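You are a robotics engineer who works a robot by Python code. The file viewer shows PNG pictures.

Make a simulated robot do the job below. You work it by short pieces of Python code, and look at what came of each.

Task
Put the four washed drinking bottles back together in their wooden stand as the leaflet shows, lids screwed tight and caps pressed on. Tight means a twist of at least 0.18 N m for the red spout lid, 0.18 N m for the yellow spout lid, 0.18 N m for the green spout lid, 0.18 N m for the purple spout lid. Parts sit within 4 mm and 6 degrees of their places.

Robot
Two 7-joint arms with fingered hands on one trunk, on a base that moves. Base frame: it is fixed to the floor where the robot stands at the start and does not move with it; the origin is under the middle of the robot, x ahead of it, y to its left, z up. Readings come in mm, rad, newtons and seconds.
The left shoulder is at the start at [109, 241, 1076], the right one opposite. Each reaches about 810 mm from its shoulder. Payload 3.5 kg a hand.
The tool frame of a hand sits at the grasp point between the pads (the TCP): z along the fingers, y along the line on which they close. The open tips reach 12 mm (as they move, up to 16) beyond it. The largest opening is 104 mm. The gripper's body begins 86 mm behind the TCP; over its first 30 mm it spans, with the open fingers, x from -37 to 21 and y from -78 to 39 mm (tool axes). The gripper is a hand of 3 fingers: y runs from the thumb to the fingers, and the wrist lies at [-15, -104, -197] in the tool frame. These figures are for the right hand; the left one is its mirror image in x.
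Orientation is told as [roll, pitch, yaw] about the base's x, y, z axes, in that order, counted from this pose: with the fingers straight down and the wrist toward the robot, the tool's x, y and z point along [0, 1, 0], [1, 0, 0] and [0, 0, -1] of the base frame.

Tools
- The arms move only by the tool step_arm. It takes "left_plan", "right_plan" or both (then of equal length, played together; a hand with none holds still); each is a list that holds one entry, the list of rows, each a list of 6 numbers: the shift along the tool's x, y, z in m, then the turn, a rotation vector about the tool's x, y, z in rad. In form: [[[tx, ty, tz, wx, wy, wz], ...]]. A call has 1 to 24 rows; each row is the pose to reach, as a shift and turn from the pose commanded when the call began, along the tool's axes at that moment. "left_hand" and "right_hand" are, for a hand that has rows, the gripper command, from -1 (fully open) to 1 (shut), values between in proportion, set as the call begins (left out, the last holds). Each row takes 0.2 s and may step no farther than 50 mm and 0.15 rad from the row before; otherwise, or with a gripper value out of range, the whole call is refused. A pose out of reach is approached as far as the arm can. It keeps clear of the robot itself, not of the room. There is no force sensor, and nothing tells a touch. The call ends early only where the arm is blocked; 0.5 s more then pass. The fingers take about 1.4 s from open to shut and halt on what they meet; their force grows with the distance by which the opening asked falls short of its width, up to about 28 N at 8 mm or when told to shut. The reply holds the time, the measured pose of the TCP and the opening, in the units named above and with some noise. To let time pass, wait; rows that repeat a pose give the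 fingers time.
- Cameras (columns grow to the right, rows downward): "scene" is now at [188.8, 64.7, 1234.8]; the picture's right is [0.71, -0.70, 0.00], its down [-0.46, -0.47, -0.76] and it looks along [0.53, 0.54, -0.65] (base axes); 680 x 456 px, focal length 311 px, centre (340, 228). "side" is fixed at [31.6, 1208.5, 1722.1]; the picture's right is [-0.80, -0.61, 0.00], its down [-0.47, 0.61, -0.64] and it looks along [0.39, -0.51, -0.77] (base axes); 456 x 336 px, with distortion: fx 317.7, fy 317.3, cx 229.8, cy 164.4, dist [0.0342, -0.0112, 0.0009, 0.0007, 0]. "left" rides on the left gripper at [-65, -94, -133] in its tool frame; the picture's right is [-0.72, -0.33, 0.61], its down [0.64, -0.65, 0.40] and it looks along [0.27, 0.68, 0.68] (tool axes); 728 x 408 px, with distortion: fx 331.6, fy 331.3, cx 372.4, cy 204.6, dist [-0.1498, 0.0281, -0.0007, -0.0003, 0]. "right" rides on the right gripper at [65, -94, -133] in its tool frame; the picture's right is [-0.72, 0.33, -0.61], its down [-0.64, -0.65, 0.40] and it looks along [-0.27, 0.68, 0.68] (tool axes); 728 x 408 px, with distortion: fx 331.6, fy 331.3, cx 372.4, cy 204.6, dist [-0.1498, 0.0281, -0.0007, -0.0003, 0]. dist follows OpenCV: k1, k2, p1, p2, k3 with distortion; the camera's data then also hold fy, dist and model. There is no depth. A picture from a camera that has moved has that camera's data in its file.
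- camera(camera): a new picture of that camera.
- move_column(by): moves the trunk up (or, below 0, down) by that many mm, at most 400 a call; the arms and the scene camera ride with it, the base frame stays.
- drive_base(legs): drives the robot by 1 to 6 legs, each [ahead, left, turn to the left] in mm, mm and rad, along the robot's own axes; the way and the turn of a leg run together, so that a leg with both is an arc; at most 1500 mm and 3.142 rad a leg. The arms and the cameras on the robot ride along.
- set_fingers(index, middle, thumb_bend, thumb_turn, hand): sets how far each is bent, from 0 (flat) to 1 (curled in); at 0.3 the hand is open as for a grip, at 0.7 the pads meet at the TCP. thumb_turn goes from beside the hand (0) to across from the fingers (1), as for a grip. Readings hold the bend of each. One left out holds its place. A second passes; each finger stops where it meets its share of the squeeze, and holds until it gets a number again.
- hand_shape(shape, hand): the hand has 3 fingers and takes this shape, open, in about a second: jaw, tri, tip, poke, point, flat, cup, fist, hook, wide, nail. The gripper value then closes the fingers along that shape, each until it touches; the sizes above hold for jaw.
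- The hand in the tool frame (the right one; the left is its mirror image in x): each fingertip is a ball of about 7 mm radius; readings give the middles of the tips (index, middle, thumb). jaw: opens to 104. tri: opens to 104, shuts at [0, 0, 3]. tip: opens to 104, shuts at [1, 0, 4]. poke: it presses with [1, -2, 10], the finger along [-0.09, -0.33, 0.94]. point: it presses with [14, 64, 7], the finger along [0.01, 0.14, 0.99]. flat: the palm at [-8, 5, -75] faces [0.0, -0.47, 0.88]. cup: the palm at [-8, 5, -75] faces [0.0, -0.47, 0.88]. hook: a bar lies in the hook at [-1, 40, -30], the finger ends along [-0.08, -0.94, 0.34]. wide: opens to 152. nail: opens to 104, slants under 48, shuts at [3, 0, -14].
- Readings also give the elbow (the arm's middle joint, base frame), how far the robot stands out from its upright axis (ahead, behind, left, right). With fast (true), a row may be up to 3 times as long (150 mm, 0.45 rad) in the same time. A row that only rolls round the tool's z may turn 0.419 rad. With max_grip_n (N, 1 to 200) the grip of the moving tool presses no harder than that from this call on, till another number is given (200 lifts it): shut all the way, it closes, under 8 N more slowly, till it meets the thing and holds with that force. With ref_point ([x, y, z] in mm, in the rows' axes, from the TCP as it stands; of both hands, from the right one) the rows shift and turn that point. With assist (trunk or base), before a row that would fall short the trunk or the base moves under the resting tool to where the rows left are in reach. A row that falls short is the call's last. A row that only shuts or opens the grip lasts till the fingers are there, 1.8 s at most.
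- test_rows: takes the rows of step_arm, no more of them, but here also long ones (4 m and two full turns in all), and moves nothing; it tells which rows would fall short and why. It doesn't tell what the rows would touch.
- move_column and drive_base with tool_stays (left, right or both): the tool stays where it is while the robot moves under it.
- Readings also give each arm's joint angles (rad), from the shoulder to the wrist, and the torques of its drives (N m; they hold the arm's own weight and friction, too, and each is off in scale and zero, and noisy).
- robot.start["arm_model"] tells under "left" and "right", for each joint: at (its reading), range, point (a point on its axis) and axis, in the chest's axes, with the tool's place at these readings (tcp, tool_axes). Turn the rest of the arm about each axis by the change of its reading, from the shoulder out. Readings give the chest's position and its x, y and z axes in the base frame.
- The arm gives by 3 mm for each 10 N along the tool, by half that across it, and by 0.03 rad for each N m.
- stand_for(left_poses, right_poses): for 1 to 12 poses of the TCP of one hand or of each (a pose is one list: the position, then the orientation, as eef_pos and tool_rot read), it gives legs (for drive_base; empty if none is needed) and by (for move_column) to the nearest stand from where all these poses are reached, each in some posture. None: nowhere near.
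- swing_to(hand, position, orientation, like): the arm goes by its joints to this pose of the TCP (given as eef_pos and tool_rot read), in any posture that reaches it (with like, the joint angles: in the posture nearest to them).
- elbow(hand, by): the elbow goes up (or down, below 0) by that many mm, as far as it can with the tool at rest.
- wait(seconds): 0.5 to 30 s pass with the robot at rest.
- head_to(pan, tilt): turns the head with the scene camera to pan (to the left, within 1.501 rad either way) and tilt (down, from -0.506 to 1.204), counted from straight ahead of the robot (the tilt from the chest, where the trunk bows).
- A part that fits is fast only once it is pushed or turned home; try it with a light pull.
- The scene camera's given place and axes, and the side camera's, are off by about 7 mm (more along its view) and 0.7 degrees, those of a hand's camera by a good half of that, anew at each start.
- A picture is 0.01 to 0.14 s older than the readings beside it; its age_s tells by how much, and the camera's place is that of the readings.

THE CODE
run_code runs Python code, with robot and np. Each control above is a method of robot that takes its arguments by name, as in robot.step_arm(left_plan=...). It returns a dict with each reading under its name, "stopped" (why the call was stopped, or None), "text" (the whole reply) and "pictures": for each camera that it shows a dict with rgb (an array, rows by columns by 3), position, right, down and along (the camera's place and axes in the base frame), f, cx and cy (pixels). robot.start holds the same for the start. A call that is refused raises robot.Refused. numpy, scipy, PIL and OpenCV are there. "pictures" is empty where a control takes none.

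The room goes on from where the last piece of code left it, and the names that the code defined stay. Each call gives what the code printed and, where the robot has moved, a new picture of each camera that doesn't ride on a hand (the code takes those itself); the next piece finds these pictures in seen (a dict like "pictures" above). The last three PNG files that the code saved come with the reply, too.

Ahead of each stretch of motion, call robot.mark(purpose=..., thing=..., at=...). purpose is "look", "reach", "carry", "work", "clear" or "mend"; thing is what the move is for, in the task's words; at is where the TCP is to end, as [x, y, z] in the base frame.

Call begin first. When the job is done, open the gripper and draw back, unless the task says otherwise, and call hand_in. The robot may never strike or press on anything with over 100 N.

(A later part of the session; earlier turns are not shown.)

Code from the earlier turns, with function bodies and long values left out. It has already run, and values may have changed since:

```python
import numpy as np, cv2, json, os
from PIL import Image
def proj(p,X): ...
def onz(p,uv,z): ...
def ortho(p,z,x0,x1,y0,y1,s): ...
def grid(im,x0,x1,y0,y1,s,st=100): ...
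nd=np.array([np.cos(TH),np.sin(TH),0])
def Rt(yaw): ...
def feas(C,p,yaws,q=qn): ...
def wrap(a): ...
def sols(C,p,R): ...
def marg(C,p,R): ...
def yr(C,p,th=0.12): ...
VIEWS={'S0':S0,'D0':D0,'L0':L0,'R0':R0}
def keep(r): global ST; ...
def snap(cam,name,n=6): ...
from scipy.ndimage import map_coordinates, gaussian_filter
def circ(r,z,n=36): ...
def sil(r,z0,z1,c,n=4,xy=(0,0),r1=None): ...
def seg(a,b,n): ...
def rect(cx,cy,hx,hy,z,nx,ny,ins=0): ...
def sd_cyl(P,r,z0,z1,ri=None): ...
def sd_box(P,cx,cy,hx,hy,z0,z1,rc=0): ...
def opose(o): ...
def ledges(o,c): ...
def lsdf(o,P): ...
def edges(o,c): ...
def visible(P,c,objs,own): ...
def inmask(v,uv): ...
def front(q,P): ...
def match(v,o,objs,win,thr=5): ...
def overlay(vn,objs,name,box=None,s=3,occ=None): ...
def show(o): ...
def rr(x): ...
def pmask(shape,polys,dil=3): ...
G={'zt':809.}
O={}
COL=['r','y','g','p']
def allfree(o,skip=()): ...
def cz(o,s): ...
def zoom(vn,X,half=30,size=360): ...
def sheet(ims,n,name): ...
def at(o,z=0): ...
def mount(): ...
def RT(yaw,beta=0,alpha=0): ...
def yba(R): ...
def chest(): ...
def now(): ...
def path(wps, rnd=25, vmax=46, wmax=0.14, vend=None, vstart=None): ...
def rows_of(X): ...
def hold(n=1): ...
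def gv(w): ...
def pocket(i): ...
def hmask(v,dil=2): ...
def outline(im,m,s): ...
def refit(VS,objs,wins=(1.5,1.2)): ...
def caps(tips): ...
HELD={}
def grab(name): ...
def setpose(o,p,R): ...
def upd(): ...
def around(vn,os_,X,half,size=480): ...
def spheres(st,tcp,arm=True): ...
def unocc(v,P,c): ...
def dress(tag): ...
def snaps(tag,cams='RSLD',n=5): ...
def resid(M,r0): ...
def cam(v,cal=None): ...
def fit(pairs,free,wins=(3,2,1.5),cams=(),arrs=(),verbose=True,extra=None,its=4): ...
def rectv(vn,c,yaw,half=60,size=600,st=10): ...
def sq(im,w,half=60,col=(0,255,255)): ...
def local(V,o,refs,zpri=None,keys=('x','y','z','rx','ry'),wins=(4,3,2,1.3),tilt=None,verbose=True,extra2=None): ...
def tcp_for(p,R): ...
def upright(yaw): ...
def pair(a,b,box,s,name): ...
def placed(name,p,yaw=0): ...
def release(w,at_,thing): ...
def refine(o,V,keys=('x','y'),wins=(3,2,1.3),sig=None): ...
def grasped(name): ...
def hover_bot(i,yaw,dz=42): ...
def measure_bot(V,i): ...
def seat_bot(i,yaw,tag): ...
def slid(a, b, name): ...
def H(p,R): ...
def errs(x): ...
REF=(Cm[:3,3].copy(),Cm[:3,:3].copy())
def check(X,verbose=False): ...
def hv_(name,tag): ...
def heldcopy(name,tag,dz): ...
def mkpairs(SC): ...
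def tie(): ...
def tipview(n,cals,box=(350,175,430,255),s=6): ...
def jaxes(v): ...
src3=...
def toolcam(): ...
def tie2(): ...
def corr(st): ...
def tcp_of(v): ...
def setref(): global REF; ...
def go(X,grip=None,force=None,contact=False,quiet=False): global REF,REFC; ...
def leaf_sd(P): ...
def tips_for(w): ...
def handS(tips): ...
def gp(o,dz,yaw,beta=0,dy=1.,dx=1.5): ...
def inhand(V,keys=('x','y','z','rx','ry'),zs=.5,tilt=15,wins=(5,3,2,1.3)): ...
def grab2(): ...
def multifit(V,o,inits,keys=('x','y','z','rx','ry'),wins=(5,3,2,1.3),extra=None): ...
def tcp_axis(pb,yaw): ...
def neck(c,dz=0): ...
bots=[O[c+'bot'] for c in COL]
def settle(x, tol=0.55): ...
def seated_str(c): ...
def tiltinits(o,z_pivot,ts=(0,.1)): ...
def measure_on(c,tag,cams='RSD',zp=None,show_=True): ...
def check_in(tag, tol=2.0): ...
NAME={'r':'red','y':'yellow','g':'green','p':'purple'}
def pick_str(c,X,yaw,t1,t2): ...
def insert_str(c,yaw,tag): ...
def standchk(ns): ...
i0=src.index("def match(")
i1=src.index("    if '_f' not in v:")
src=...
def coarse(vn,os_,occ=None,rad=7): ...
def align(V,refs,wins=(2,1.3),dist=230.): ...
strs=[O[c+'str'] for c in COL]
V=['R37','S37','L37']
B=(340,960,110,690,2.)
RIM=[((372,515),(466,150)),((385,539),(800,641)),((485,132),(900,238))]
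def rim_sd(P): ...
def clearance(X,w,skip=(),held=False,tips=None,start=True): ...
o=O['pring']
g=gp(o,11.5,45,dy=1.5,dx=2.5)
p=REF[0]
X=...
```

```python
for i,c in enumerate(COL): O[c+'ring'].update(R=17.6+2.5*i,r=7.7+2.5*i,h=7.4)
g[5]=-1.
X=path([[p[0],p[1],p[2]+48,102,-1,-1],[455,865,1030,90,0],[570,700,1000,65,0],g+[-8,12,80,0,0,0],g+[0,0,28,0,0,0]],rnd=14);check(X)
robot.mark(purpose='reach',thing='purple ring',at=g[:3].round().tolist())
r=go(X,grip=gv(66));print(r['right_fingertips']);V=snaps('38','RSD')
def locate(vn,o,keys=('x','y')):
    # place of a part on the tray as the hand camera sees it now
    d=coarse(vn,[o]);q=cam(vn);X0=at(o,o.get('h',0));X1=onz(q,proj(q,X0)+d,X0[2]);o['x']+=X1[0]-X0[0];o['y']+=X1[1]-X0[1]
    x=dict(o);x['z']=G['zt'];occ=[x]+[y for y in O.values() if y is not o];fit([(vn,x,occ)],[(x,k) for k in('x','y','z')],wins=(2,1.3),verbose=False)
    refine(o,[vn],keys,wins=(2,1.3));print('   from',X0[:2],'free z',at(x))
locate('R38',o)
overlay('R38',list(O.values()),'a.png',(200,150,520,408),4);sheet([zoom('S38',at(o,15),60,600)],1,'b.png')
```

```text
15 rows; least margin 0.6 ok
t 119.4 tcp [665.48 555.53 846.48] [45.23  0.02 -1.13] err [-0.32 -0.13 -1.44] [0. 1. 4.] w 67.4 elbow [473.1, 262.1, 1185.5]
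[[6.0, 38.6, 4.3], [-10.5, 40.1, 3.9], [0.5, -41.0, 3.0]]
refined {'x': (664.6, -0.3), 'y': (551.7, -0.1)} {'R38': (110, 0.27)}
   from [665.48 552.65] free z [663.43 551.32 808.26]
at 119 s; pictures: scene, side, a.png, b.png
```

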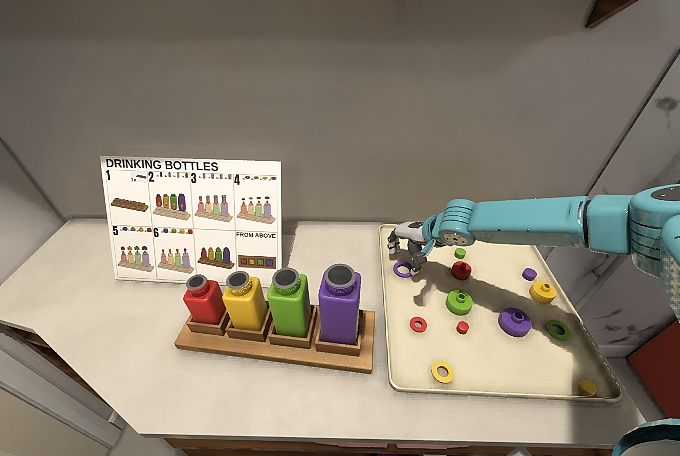

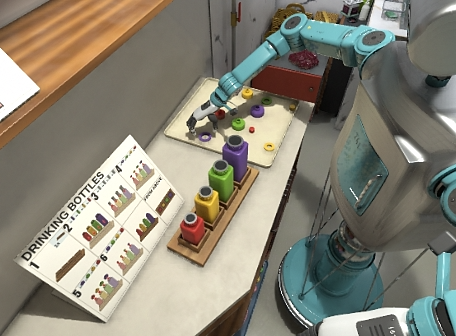

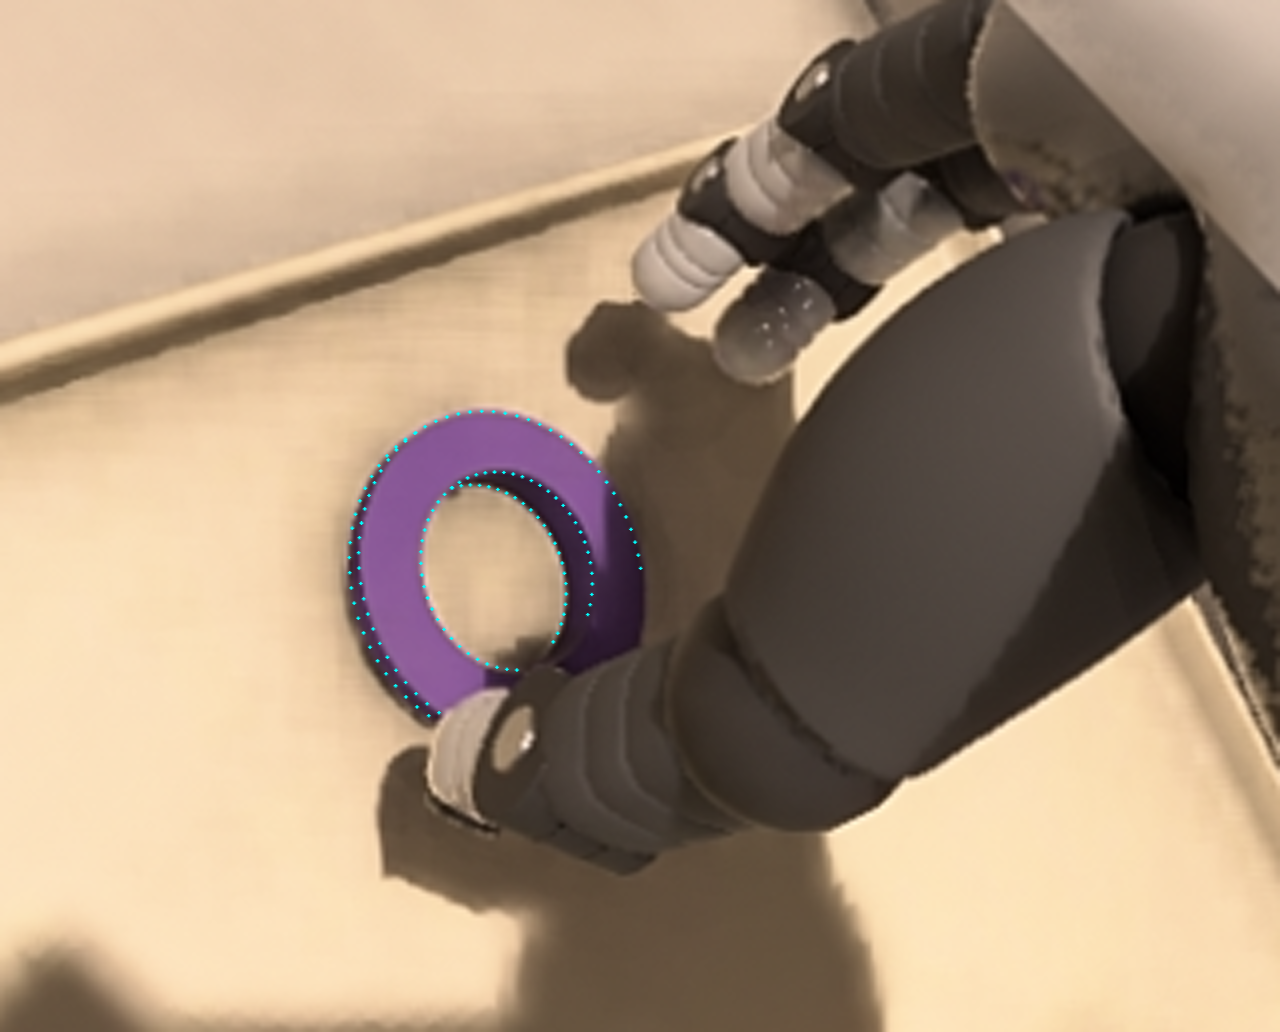

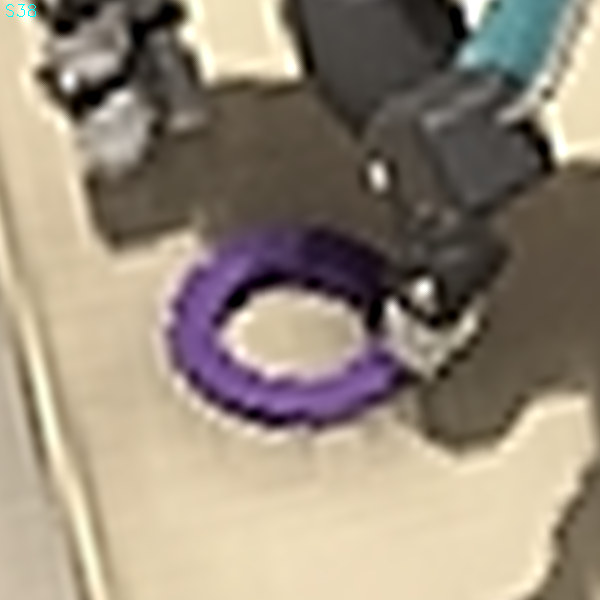

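```python
o.update(x=664.,y=551.5);g=gp(o,14.5,45,dy=1.5,dx=2.5);g[5]=-1
r=go(path([g],vend=6));print(r['right_fingertips'],r['right_joint torques']);V=snaps('39','RS');locate('R39',o)
ims=[]
for n in['R38','R39']:
    im=cv2.resize(VIEWS[n]['rgb'][190:390,270:420],None,fx=5,fy=5,interpolation=cv2.INTER_CUBIC);ims.append(im)
sheet(ims,2,'a.png');sheet([zoom('S39',at(o,10),50,600)],1,'b.png')
```

```text
t 120.2 tcp [664.24 554.07 821.31] [45.11 -0.12 -1.19] err [ 0.89 -0.15  0.52] [ 1. -4.  2.] w 67.4 elbow [473.5, 269.8, 1173.7]
[[6.0, 38.6, 4.3], [-10.5, 40.1, 3.9], [0.5, -41.0, 3.0]] [9.34, 4.3, 4.7, 0.33, 0.0, 0.43, 0.08]
refined {'x': (665.6, -0.1), 'y': (552.3, 0.2)} {'R39': (97, 0.31)}
   from [664.  551.5] free z [664.73 551.98 807.57]
at 120 s; pictures: scene, side, a.png, b.png
```

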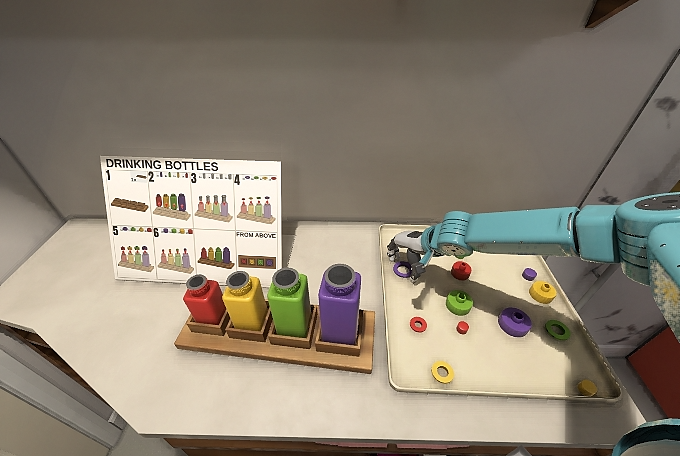

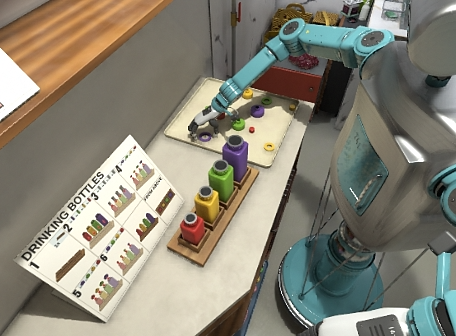

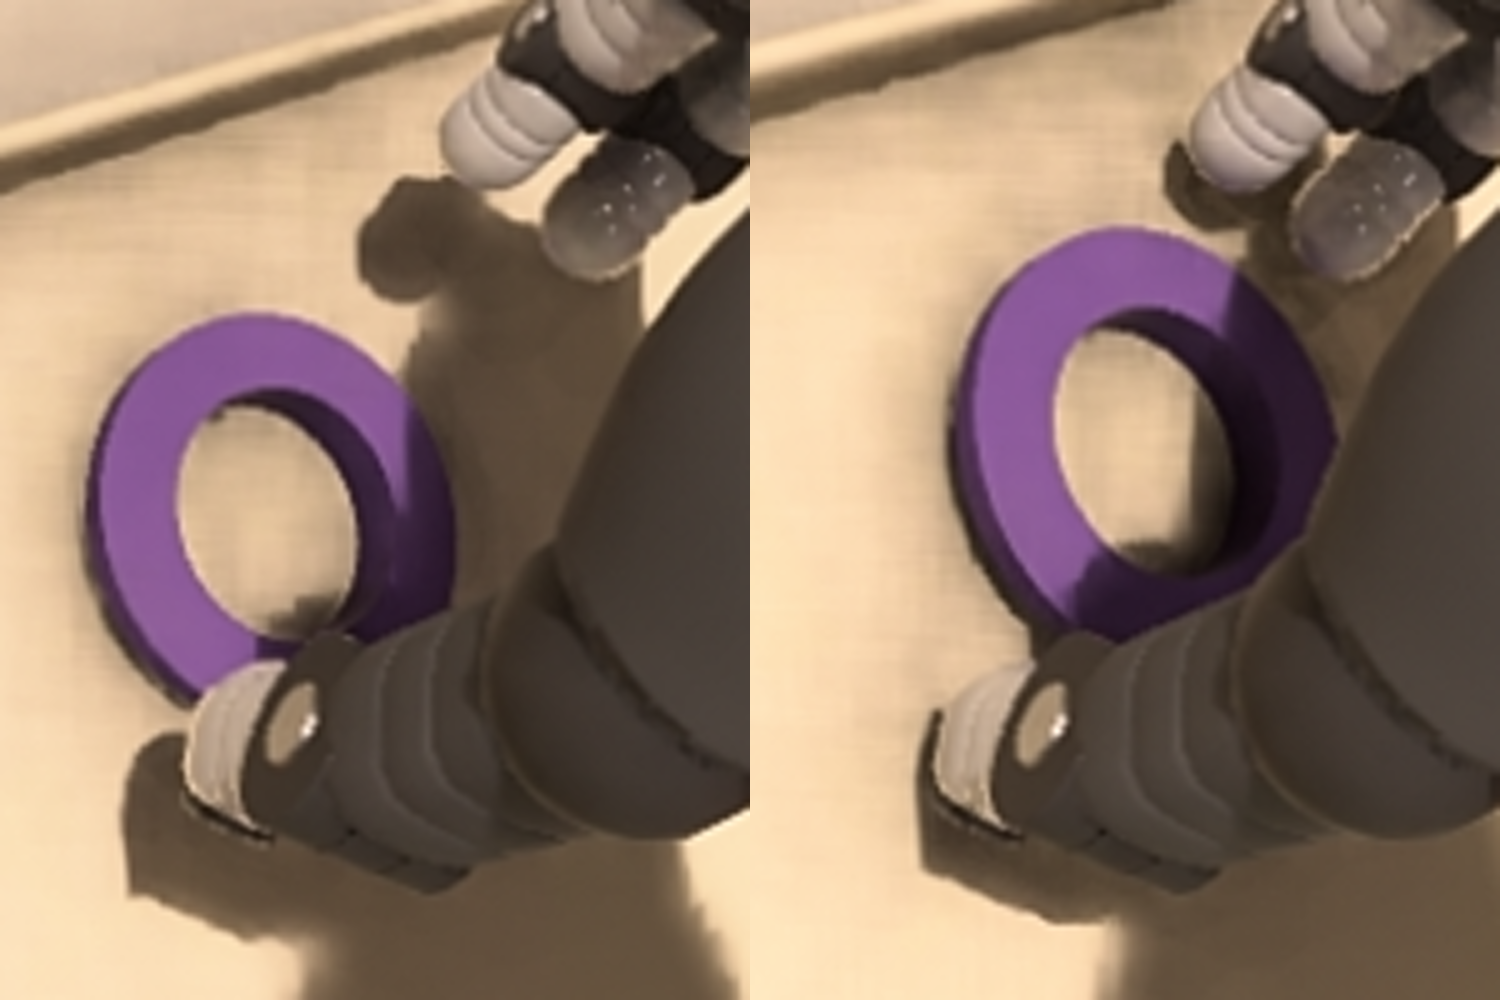

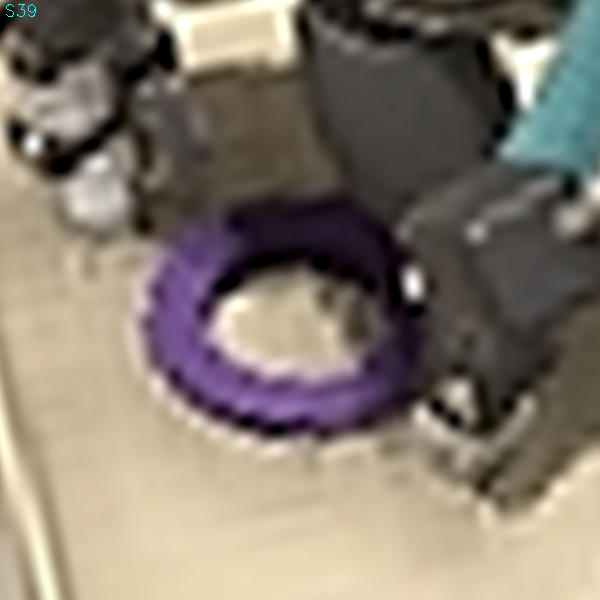

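```python
x0=hold()[0];x1=x0.copy();x1[2]=815.8;x1[:2]+=[.6,.3]
r=go([x0+(x1-x0)*t for t in(.55,1)],contact=True);print(r['right_fingertips'],r['right_joint torques']);V=snaps('40','RS');locate('R40',o)
ims=[]
for n in['R39','R40']:
    im=cv2.resize(VIEWS[n]['rgb'][190:390,270:420],None,fx=5,fy=5,interpolation=cv2.INTER_CUBIC);ims.append(im)
sheet(ims,2,'a.png')
```

```text
t 121.1 tcp [664.8  555.31 817.75] [45.14 -0.18 -1.11] err [0.85 0.81 1.96] [-1. -4.  3.] w 67.5 elbow [473.6, 271.1, 1170.4]
[[6.0, 38.6, 4.3], [-10.5, 40.1, 3.9], [0.5, -41.0, 3.0]] [9.29, 3.42, 3.68, 0.76, 0.05, 0.46, 0.08]
refined {'x': (666.0, 0.0), 'y': (553.3, -0.1)} {'R40': (91, 0.34)}
   from [665.6 552.3] free z [664.64 552.8  808.27]
at 121 s; pictures: scene, side, a.png
```

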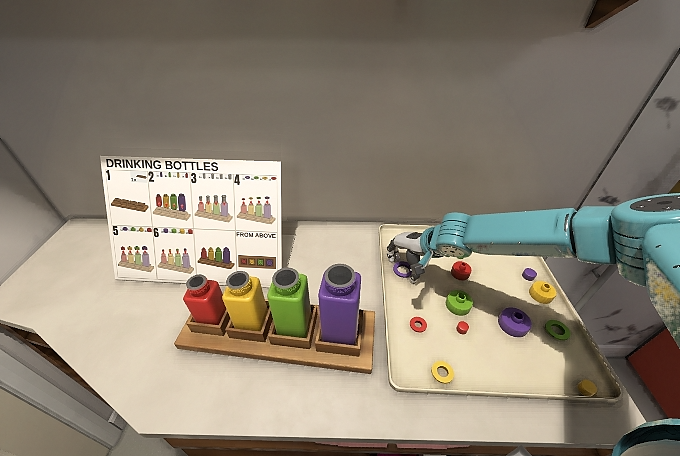

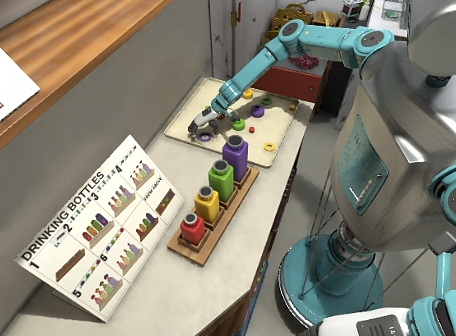

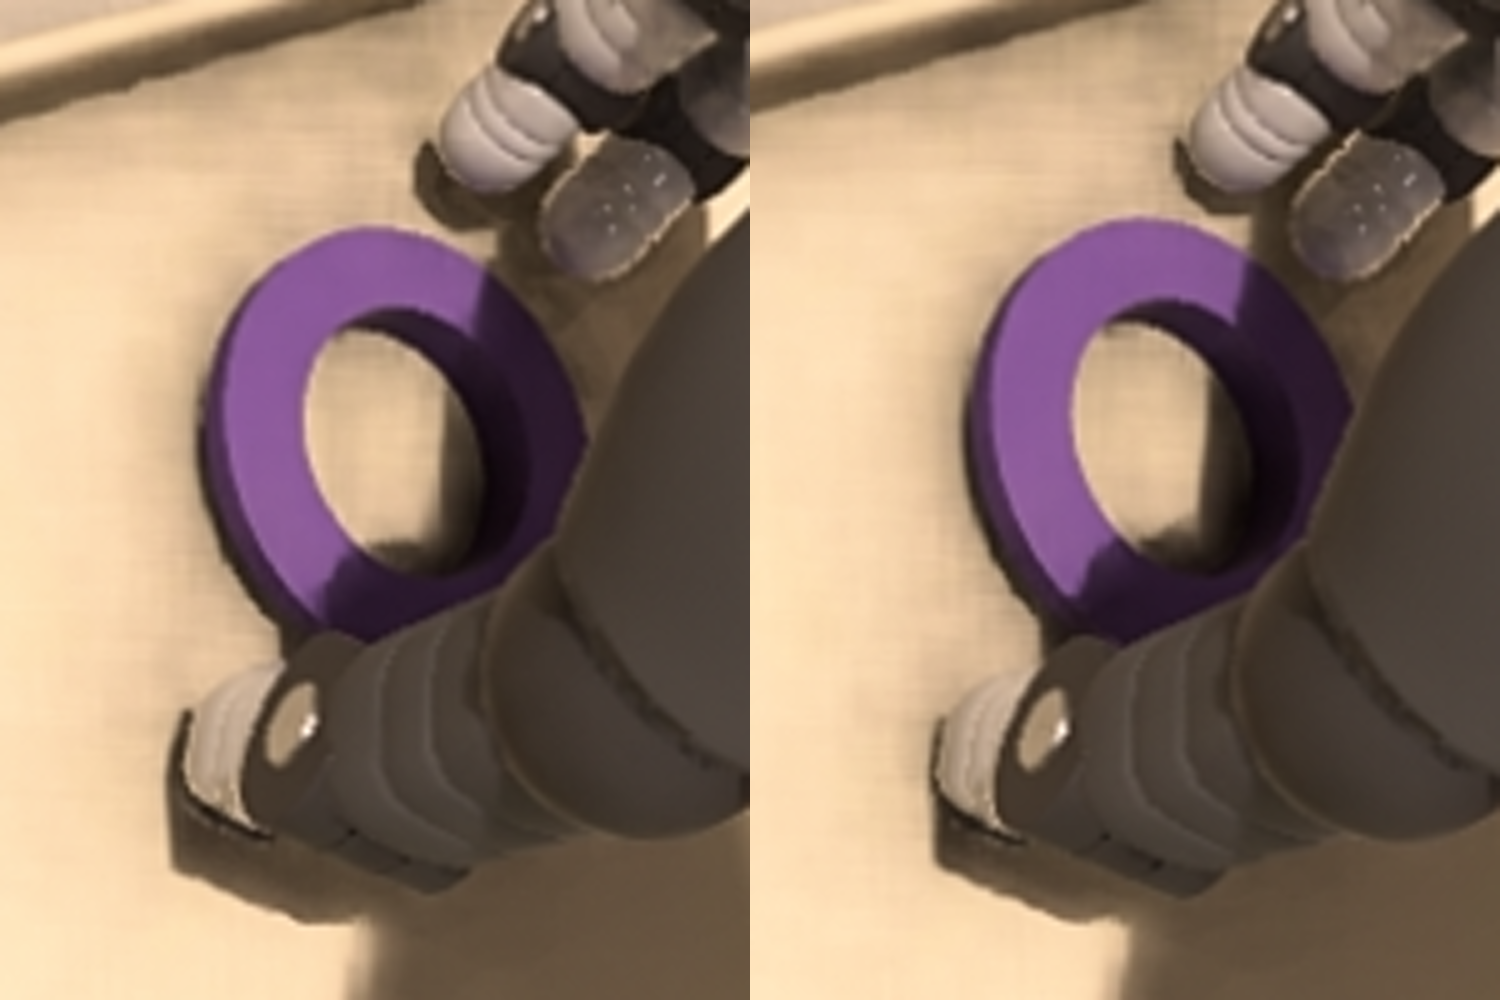

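```python
r=go(hold()+[0,0,.7,0,0,0],grip=1,force=4,contact=True);print(r['right_fingertips'])
if r['right_grip_width']>55: r=go(hold(),contact=True);print(r['right_fingertips'])
pr0=dict(o);grasped('pring');V=snaps('41','RSD')
def heldfit(V,o,zs=None,tl=40,wins=(2.5,1.5,1.2),ts=(0,.06)):
    d=coarse(V[0],[o],rad=9);q=cam(V[0]);ht=o.get('h',0);X0=at(o,ht);X1=onz(q,proj(q,X0)+d,X0[2]);o['x']+=X1[0]-X0[0];o['y']+=X1[1]-X0[1];z0=o['z'];t0=(o['rx'],o['ry'])
    multifit(V,o,tiltinits(o,ht,ts),wins=wins,extra=lambda x:np.array([(x['z']-z0)/(zs or 50),(x['rx']-t0[0])/tl,(x['ry']-t0[1])/tl]))
upd();heldfit(V,o,zs=1.);grab2();print(HELD['p'],HELD['R'][:,2])
sheet([around(n,[o],at(o,5),45,600) for n in V[:2]],2,'a.png')
```

```text
t 122.8 tcp [664.74 555.54 817.7 ] [45.13 -0.14 -1.11] err [0.78 1.04 1.21] [-0. -3.  2.] w 41.0 elbow [471.5, 271.3, 1171.3]
[[5.7, 21.7, 4.2], [-11.2, 21.7, 4.3], [0.1, -37.7, 3.3]]
[(185, 247), (182, 248), (185, 241), (182, 250), (178, 252)] {'R41': (72, 0.18), 'S41': (63, 0.2), 'D41': (112, 0.24)}
{'k': 'ring', 'x': 660.4, 'y': 548.8, 'h': 7.4, 'R': 25.1, 'r': 15.2, 't': 3.0, 'z': 806.5, 'rx': -0.1, 'ry': 7.8, 'yaw': -0.0}
[-1.66 -8.01 11.04] [-0.01  0.02 -1.  ]
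at 123 s; pictures: scene, side, a.png
```

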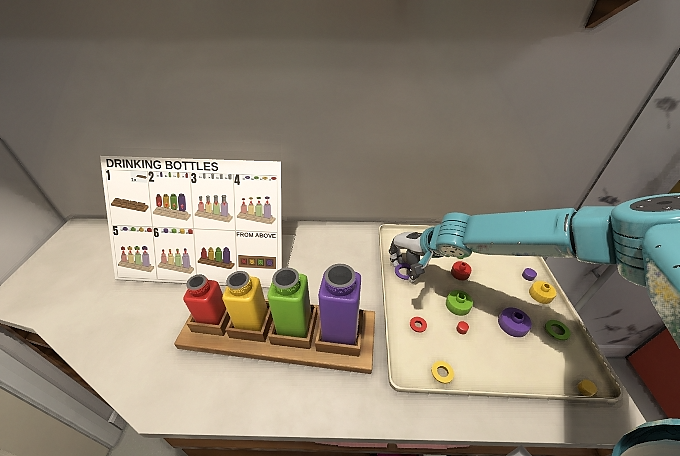

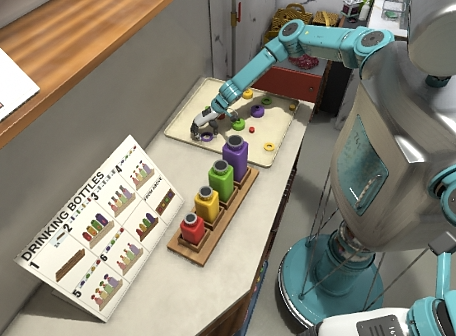

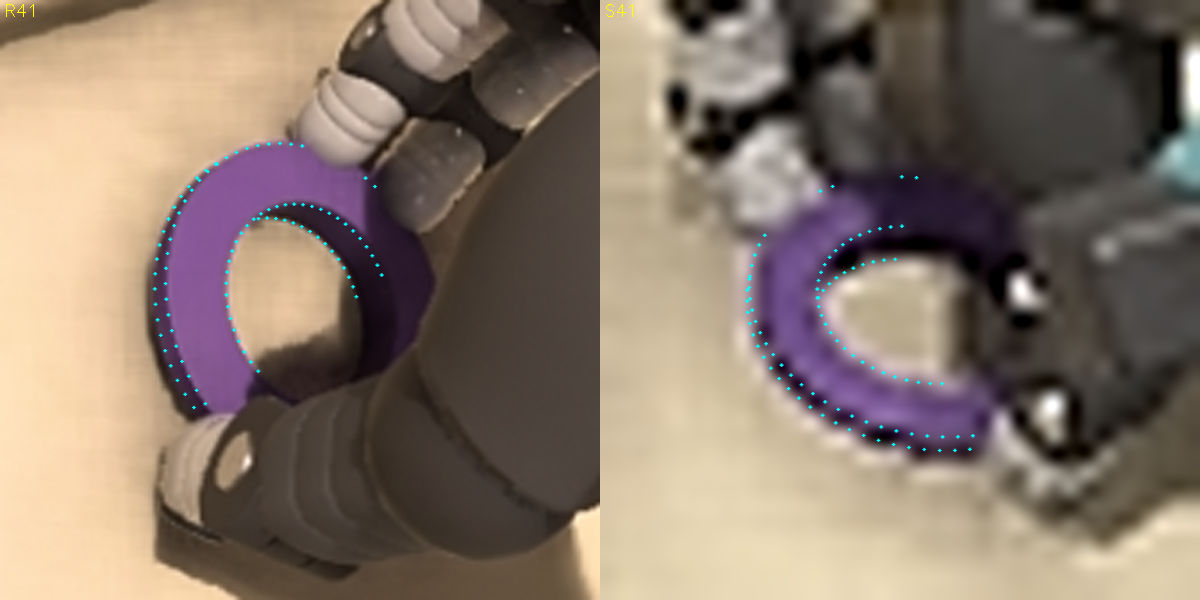

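```python
for c in COL: O[c+'ring']['t']=4
robot.mark(purpose='carry',thing='purple ring',at=neck('p',11).round().tolist())
x0=hold()[0];r=go([x0+[0,0,z,0,0,0] for z in(4,12,22)]);print(r['right_fingertips']);V=snaps('42','RSD')
upd();heldfit(V,o,zs=1.5);grab2();print(HELD['p'],HELD['R'][:,2])
sheet([around(n,[o],at(o,5),45,600) for n in V[:2]],2,'a.png')
```

```text
t 123.9 tcp [663.87 555.11 838.34] [45.14  0.08 -0.86] err [-0.03  0.52 -0.17] [-1.  3.  2.] w 41.4 elbow [477.5, 264.7, 1183.7]
[[6.6, 21.8, 3.3], [-11.2, 21.7, 4.3], [0.5, -37.5, 3.5]]
[(180, 251), (188, 250), (178, 241), (170, 239), (179, 237)] {'R42': (82, 0.21), 'S42': (66, 0.23), 'D42': (102, 0.2)}
{'k': 'ring', 'x': 659.1, 'y': 548.4, 'h': 7.4, 'R': 25.1, 'r': 15.2, 't': 4.0, 'z': 828.0, 'rx': 38.7, 'ry': 29.6, 'yaw': 0.0}
[-1.39 -8.25 10.24] [-0.05  0.01 -1.  ]
at 124 s; pictures: scene, side, a.png
```

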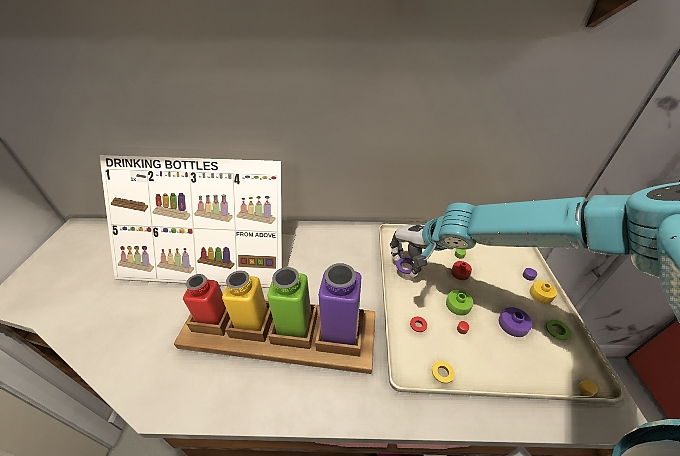

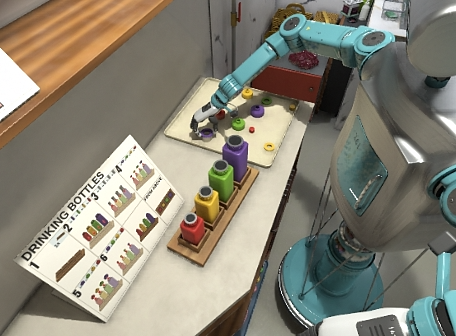

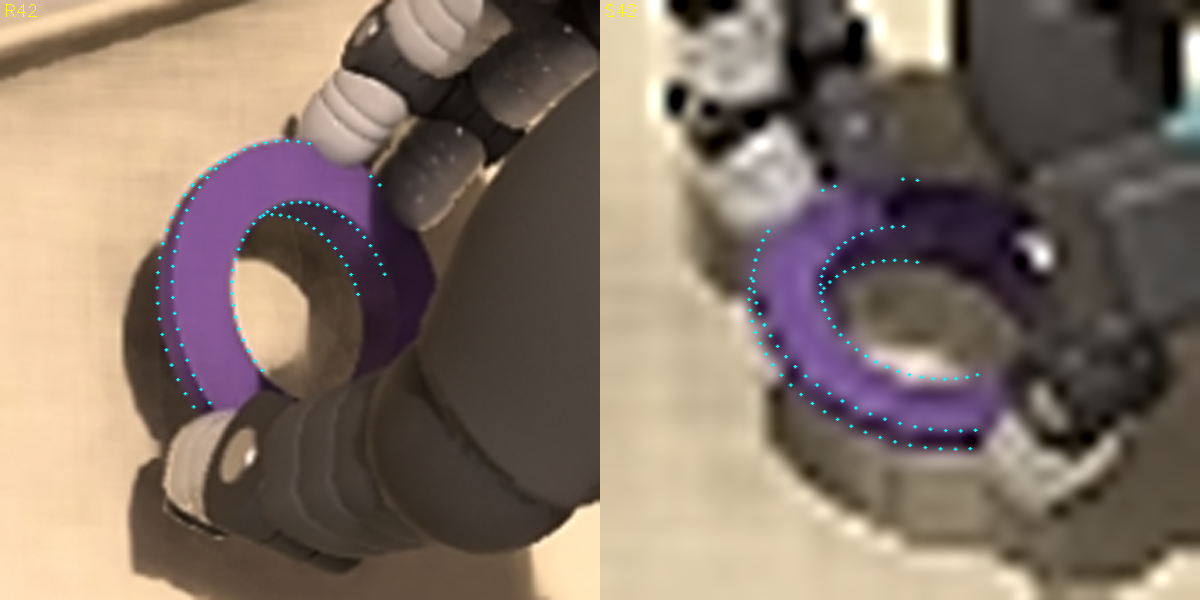

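```python
def top_of(n,dz=0): o=O[n];return at(o,o.get('H',o.get('h')))+[0,0,dz]
def measure2(tgt,tag,cams='RSD',refs=None,free_t=('x','y'),zs=1.5,pic='a.png',half=45):
    V=snaps(tag,cams);o=O[HELD['name']];upd();b=O[tgt];occ=list(O.values())
    refs=refs or [x for n,x in O.items() if x is not o and (n=='stand' or at(x)[2]>820)]
    arrs=align(V,refs,dist=190.)
    x0=at(b);M,r0,sd=fit([(n,x,occ) for n in V for x in refs],[(b,k) for k in free_t],wins=(1.5,1.2),arrs=arrs,verbose=False,its=3);print('target moved',at(b)-x0)
    # the held part rides with the hand, so it takes the hand picture's own offset
    v=VIEWS[V[0]];qa=cam(v);ow=v.pop('own');qb=cam(v);v['own']=ow;Hc=lambda q:H(q['position'],np.array([q['right'],q['down'],q['along']]).T);Dm=Hc(qa)@np.linalg.inv(Hc(qb))
    p0,R0_=opose(o);setpose(o,Dm[:3,:3]@p0+Dm[:3,3],Dm[:3,:3]@R0_);p1=at(o);print('hand off by',p1-p0)
    heldfit(V,o,zs=zs,ts=(0,.04));print('slip',at(o)-p1,'OFF',at(o)-top_of(tgt),'tilt',round(o['rx']),round(o['ry']));grab2()
    sheet([around(n,[o,b],top_of(tgt,8),half,560) for n in V],3 if len(V)==3 else 2,pic);return V
hv=tcp_axis(top_of('pstr',9),92);p=REF[0];print(hv)
X=path([[p[0]-4,p[1]+2,p[2]+70,47,0],[545,610,1050,75,hv[4],hv[5]],hv+[10,-4,28,0,0,0],hv],rnd=16);check(X);assert clearance(X[1:],45,held=True,start=False)>4
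r=go(X);print(r['right_fingertips']);V=measure2('pstr','43')
```

```text
[ 438.04  658.43 1031.67   91.99   -2.68   -0.49]
11 rows; least margin 0.33 ok
clear [('pstr', 7.2), ('pbot', 10.2), ('gstr', 28.8)]
t 126.5 tcp [ 437.03  660.49 1030.67] [92.13 -2.67 -0.21] err [-0.19  1.9  -0.22] [-3. -1.  1.] w 39.4 elbow [486.5, 278.7, 1249.1]
[[5.6, 22.0, 4.2], [-11.3, 22.6, 4.6], [0.5, -37.5, 3.5]]
{'R43': (589, 0.23), 'S43': (709, 0.2), 'D43': (491, 0.21)}
{'R43': [-0.1, 1.2, -0.9, 1.6, -1.6, 0.3]}
target moved [0.1  0.41 0.  ]
hand off by [ 0.03 -1.5   0.  ]
[(158, 232), (159, 230), (156, 234), (153, 225), (158, 231)] {'R43': (71, 0.18), 'S43': (96, 0.24), 'D43': (63, 0.42)}
{'k': 'ring', 'x': 439.5, 'y': 651.7, 'h': 7.4, 'R': 25.1, 'r': 15.2, 't': 4.0, 'z': 1020.6, 'rx': -8.8, 'ry': 24.9, 'yaw': 47.1}
slip [0.23 0.81 0.14] OFF [-0.84  0.91  8.18] tilt -9 25
at 126 s; pictures: scene, side, a.png
```

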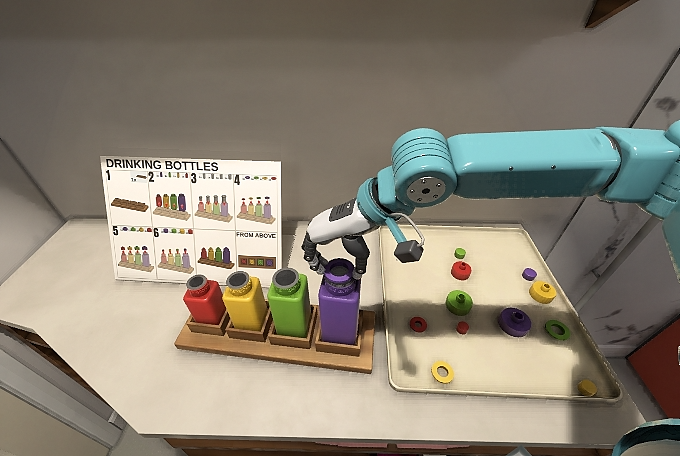

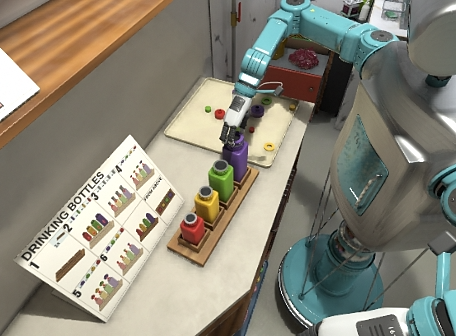

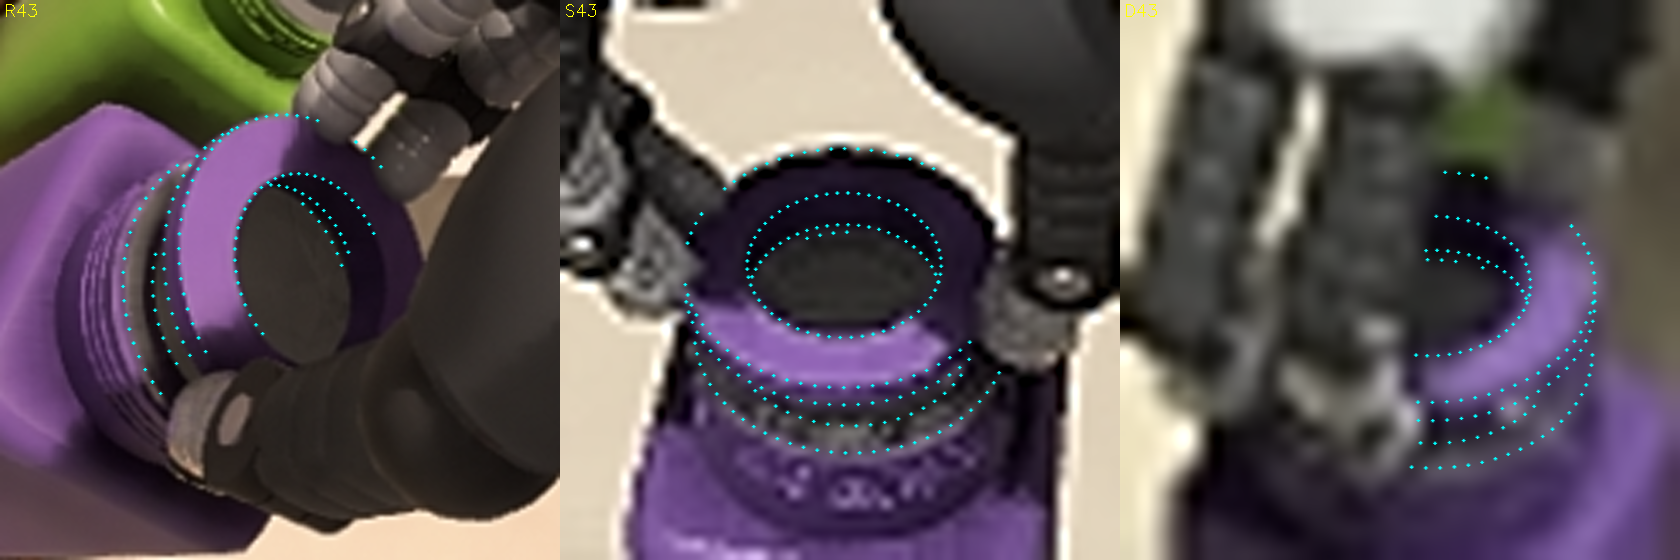

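```python
def aim(tgt_p,level=.025):
    # pose that puts the held part's foot at tgt_p; the hand is turned only if the part leans clearly
    x=hold()[0];R=REF[1];a=R@HELD['R'][:,2]
    if np.hypot(a[0],a[1])>level: return tcp_axis(tgt_p,x[3])
    return np.r_[np.array(tgt_p)-R@HELD['p'],x[3:]]
print(at(O['pstr'])[:2]-neck('p')[:2])
x1=aim(top_of('pstr',2),.035);r=go([x1+[0,0,2,0,0,0],x1]);V=measure2('pstr','44')
```

```text
[0.1  0.41]
t 127.2 tcp [ 437.36  660.3  1024.42] [92.14 -2.69 -0.16] err [-0.54  0.76 -0.11] [-4. -1.  1.] w 39.3 elbow [485.6, 277.7, 1243.6]
{'R44': (589, 0.23), 'S44': (680, 0.19), 'D44': (498, 0.2)}
{'R44': [0.0, 1.4, -0.8, 2.8, -0.8, 2.3]}
target moved [-0.36  0.45  0.  ]
hand off by [ 0.18 -1.13  0.03]
[(171, 235), (168, 237), (171, 239), (171, 234), (170, 235)] {'R44': (73, 0.15), 'S44': (102, 0.18), 'D44': (59, 0.32)}
{'k': 'ring', 'x': 440.1, 'y': 651.7, 'h': 7.4, 'R': 25.1, 'r': 15.2, 't': 4.0, 'z': 1014.3, 'rx': -11.2, 'ry': 12.6, 'yaw': 47.1}
slip [ 0.13  1.41 -0.08] OFF [0.17 0.55 1.89] tilt -11 13
at 127 s; pictures: scene, side, a.png
```

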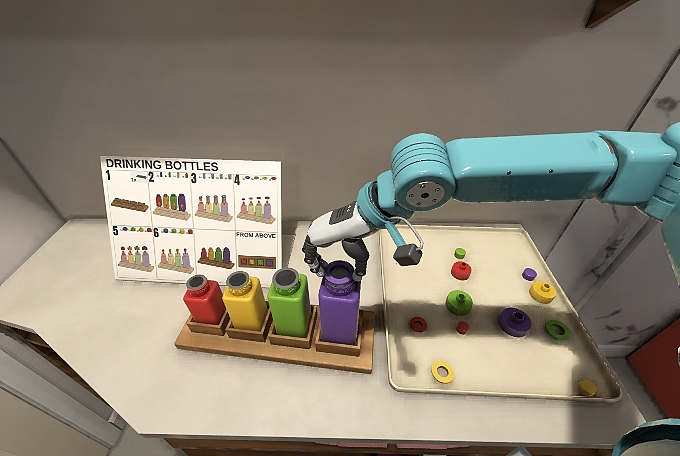

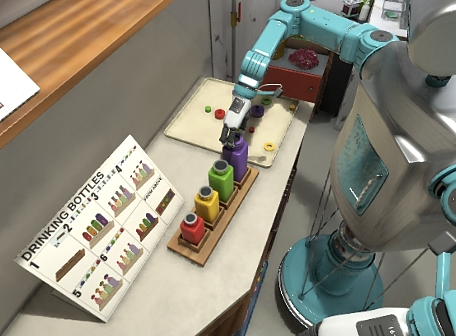

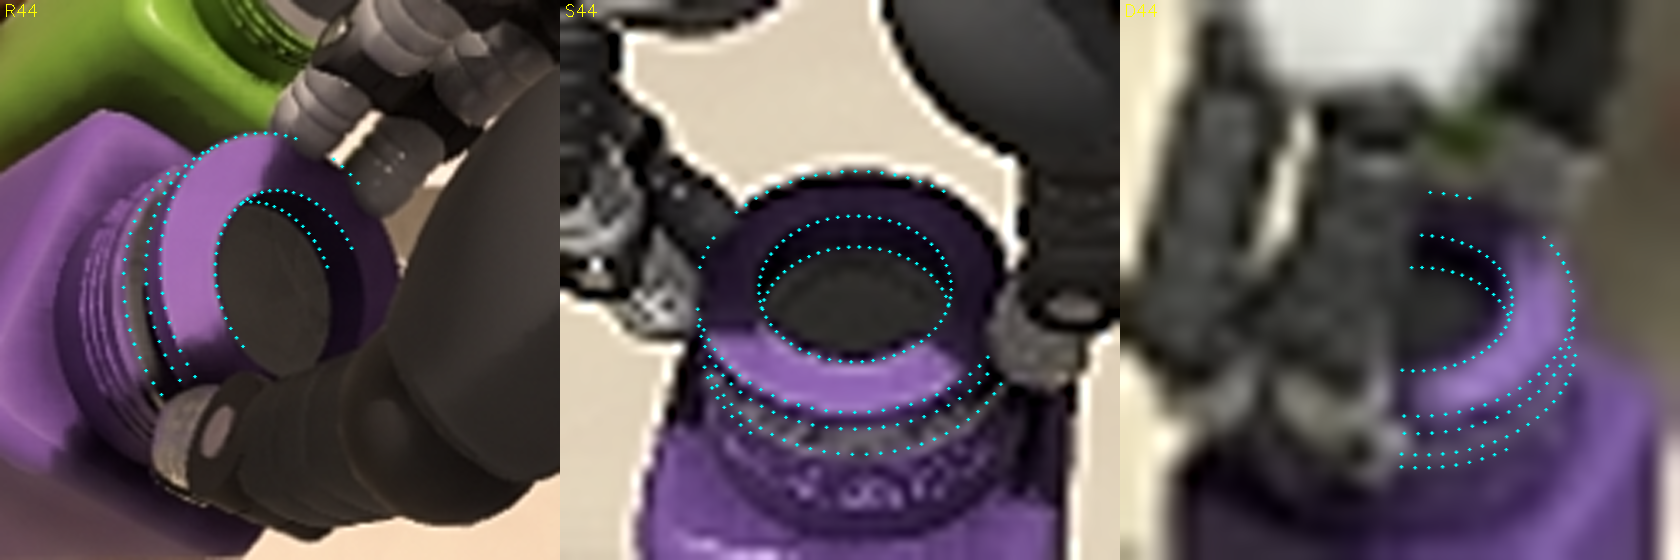

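```python
def set_ring(c,tag,w):
    o=O[c+'ring'];off=at(o)-top_of(c+'str');x0=hold()[0];e=now()[0]-REF[0]
    d=np.r_[(-off+.5*e)[:2],0,0,0,0];dz=off[2]-e[2]+3.4+.3;print('d',d[:2],'dz',dz)
    r=go([x0+d-[0,0,z,0,0,0] for z in(dz*.25,dz*.65,dz)],contact=True);print(r['right_fingertips'])
    r=release(w,REF[0]+[0,0,40],NAME[c]+' ring');placed(c+'ring',top_of(c+'str',-3.4));return ring_check(c,tag)
def ring_check(c,tag):
    o=O[c+'ring'];V=snaps(tag,'RSD'+('L' if c=='r' else ''));refs=[x for n,x in O.items() if x is not o and (n=='stand' or at(x)[2]>820)]
    align(V,refs,dist=190.);heldfit(V,o,ts=(0,.06),tl=200);print('RING off strainer',at(o)-top_of(c+'str'),'off neck',at(o)-neck(c),'tilt',round(o['rx']),round(o['ry']))
    sheet([around(n,[o,O[c+'bot']],top_of(c+'str',0),45,560) for n in V[:2]]+[zoom(V[1],top_of(c+'str'),40,560)],3,'b.png')
set_ring('p','45',75)
```

```text
d [-0.44 -0.17] dz 5.7042850796478435
t 128.1 tcp [ 437.73  660.37 1019.64] [92.16 -2.78 -0.21] err [0.24 1.   0.8 ] [-3. -3.  2.] w 39.4 elbow [488.5, 279.2, 1246.6]
[[5.6, 22.0, 4.2], [-11.3, 22.6, 4.6], [-0.7, -37.2, 3.3]]
t 129.9 tcp [ 437.71  660.32 1019.69] [92.16 -2.77 -0.19] err [0.22 0.95 0.86] [-3. -3.  2.] w 76.2 elbow [488.5, 279.2, 1246.6]
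{'R45': (555, 0.22), 'S45': (657, 0.19), 'D45': (487, 0.2)}
{'R45': [-0.6, 1.3, -0.8, 2.4, -0.9, 2.5]}
[(197, 254), (189, 263), (194, 251), (199, 254), (198, 254)] {'R45': (69, 0.26), 'S45': (127, 0.16), 'D45': (58, 0.22)}
{'k': 'ring', 'x': 440.4, 'y': 652.0, 'h': 7.4, 'R': 25.1, 'r': 15.2, 't': 4.0, 'z': 1008.4, 'rx': 3.7, 'ry': -20.0, 'yaw': 0.0}
RING off strainer [ 0.46  0.85 -4.01] off neck [ 0.2   1.71 -1.01] tilt 4 -20
at 130 s; pictures: scene, side, b.png
```

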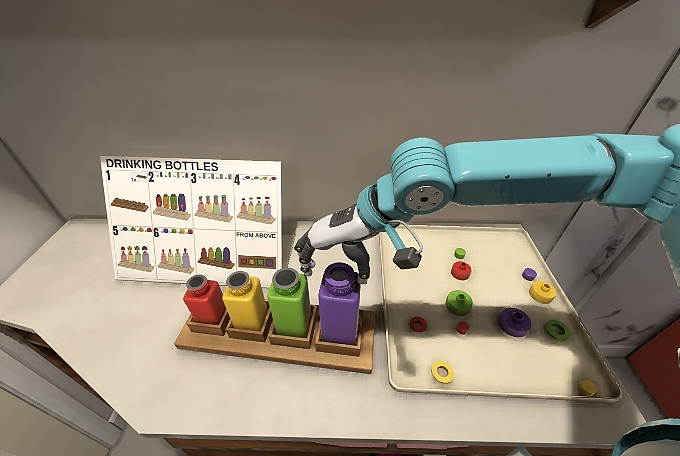

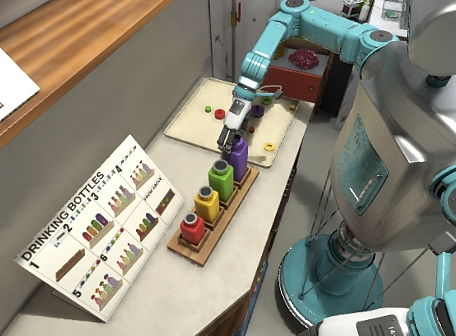

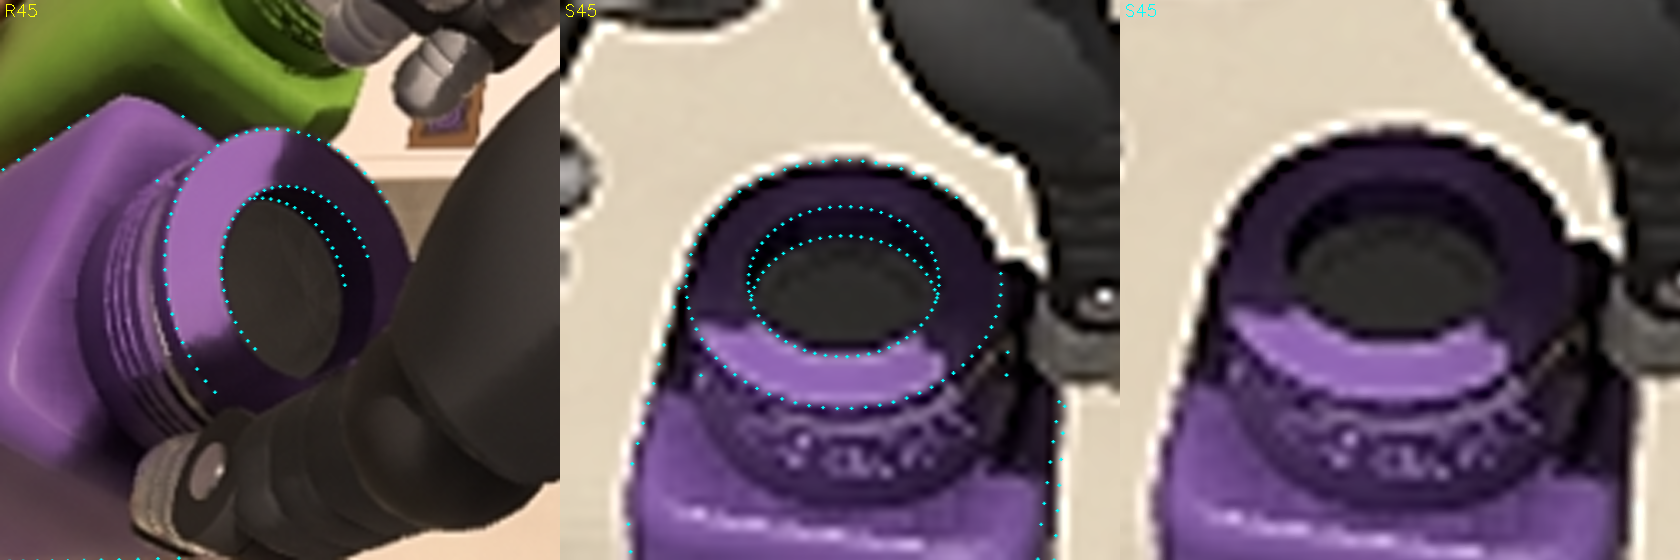

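```python
def ring_g(c,yaw):
    g=gp(O[c+'ring'],10.8,yaw,dy=2.,dx=2.);g[5]=-.5;return g
def pick_ring(c,wps,yaw,tag):
    o=O[c+'ring'];w=2*o['R']+12;g=ring_g(c,yaw)
    X=path(wps+[g+[0,0,22,0,0,0]],rnd=14);check(X);assert clearance(X[1:],w+6,start=False)>3;assert clearance([g+[0,0,22,0,0,0],g],w,start=False,skip=(c+'ring',))>3
    robot.mark(purpose='reach',thing=NAME[c]+' ring',at=g[:3].round().tolist())
    r=go(X,grip=gv(w));V=snaps(tag+'a','R');x0=at(o);locate(V[0],o);assert np.linalg.norm(at(o)-x0)<5
    g=ring_g(c,yaw);r=go([g+[0,0,z,0,0,0] for z in(13,5,1.5,0)],contact=True)
    V=snaps(tag+'b','R');locate(V[0],o);p,R=now();rel=R.T@(at(o)-p);print('ring in tool',rel);assert abs(rel[0]+2)<3 and abs(rel[1]+2)<3.5
    r=go(hold(),grip=1,force=4,contact=True)
    if r['right_grip_width']>2*o['R']+2: r=go(hold(),contact=True)
    print(r['right_fingertips']);grasped(c+'ring');t=np.array(r['right_fingertips']);HELD['p'][1]=(t[2,1]+t[:2,1].mean())/2
    robot.mark(purpose='carry',thing=NAME[c]+' ring',at=neck(c,11).round().tolist())
    x0=hold()[0];r=go([x0+[0,0,z,0,0,0] for z in(4,12,22)]);print(r['right_fingertips']);V=snaps(tag+'c','RSD')
    upd();heldfit(V,o,zs=1.5);grab2();print(HELD['p'],HELD['R'][:,2])
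    sheet([around(n,[o],at(o,5),45,560) for n in V[:2]],2,'b.png')
p=REF[0];g=ring_g('g',40);print(yr(chest(),g[:3],.3))
pick_ring('g',[[p[0],p[1]-3,p[2]+35,92,-1,0],[520,500,1030,75,0],g+[-4,12,80,0,0,0]],40,'46')
```

```text
[(-120, 140), (180, 250)]
15 rows; least margin 0.28 ok
clear [('gring', 13.6), ('pring', 14.2), ('pstr', 18.1)]
clear [('ylid', 15.2), ('plid', 22.3), ('rim', 27.3)]
t 133.4 tcp [593.77 216.93 841.12] [40.19 -0.25 -0.53] err [-0.81  0.24  0.14] [-3.  2.  6.] w 57.0 elbow [307.8, 78.9, 1208.8]
refined {'x': (592.2, -0.2), 'y': (214.2, 0.0)} {'R46a': (118, 0.39)}
   from [592.52 214.48] free z [590.03 213.63 809.62]
t 134.7 tcp [592.15 216.71 818.29] [40.17 -0.3  -0.52] err [-0.26 -0.18  1.27] [-3. -4.  3.] w 57.0 elbow [323.6, 87.6, 1207.1]
refined {'x': (592.6, -0.2), 'y': (213.6, -0.1)} {'R46b': (103, 0.33)}
   from [592.21 214.2 ] free z [590.92 213.28 808.71]
ring in tool [-2.56 -1.75 11.96]
t 136.0 tcp [592.   216.57 818.24] [40.18 -0.31 -0.49] err [-0.41 -0.32  1.22] [-4. -4.  4.] w 39.2 elbow [323.6, 87.6, 1207.1]
[[5.8, 25.0, 5.2], [-11.6, 25.9, 4.0], [-0.2, -28.4, 2.4]]
t 137.2 tcp [592.87 217.04 839.05] [40.21 -0.26 -0.47] err [0.47 0.02 0.05] [-4. -3.  4.] w 38.4 elbow [322.1, 84.7, 1224.0]
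[[5.8, 25.0, 5.2], [-11.6, 25.9, 4.0], [-0.2, -28.4, 2.4]]
[(174, 267), (174, 271), (168, 258), (174, 258), (181, 262)] {'R46c': (74, 0.14), 'S46c': (100, 0.23), 'D46c': (88, 0.31)}
{'k': 'ring', 'x': 593.9, 'y': 214.3, 'h': 7.4, 'R': 22.6, 'r': 12.7, 't': 4.0, 'z': 828.0, 'rx': 24.9, 'ry': -21.9, 'yaw': 0.0}
[-2.72 -1.04 11.03] [-0.01 -0.02 -1.  ]
at 137 s; pictures: scene, side, b.png
```

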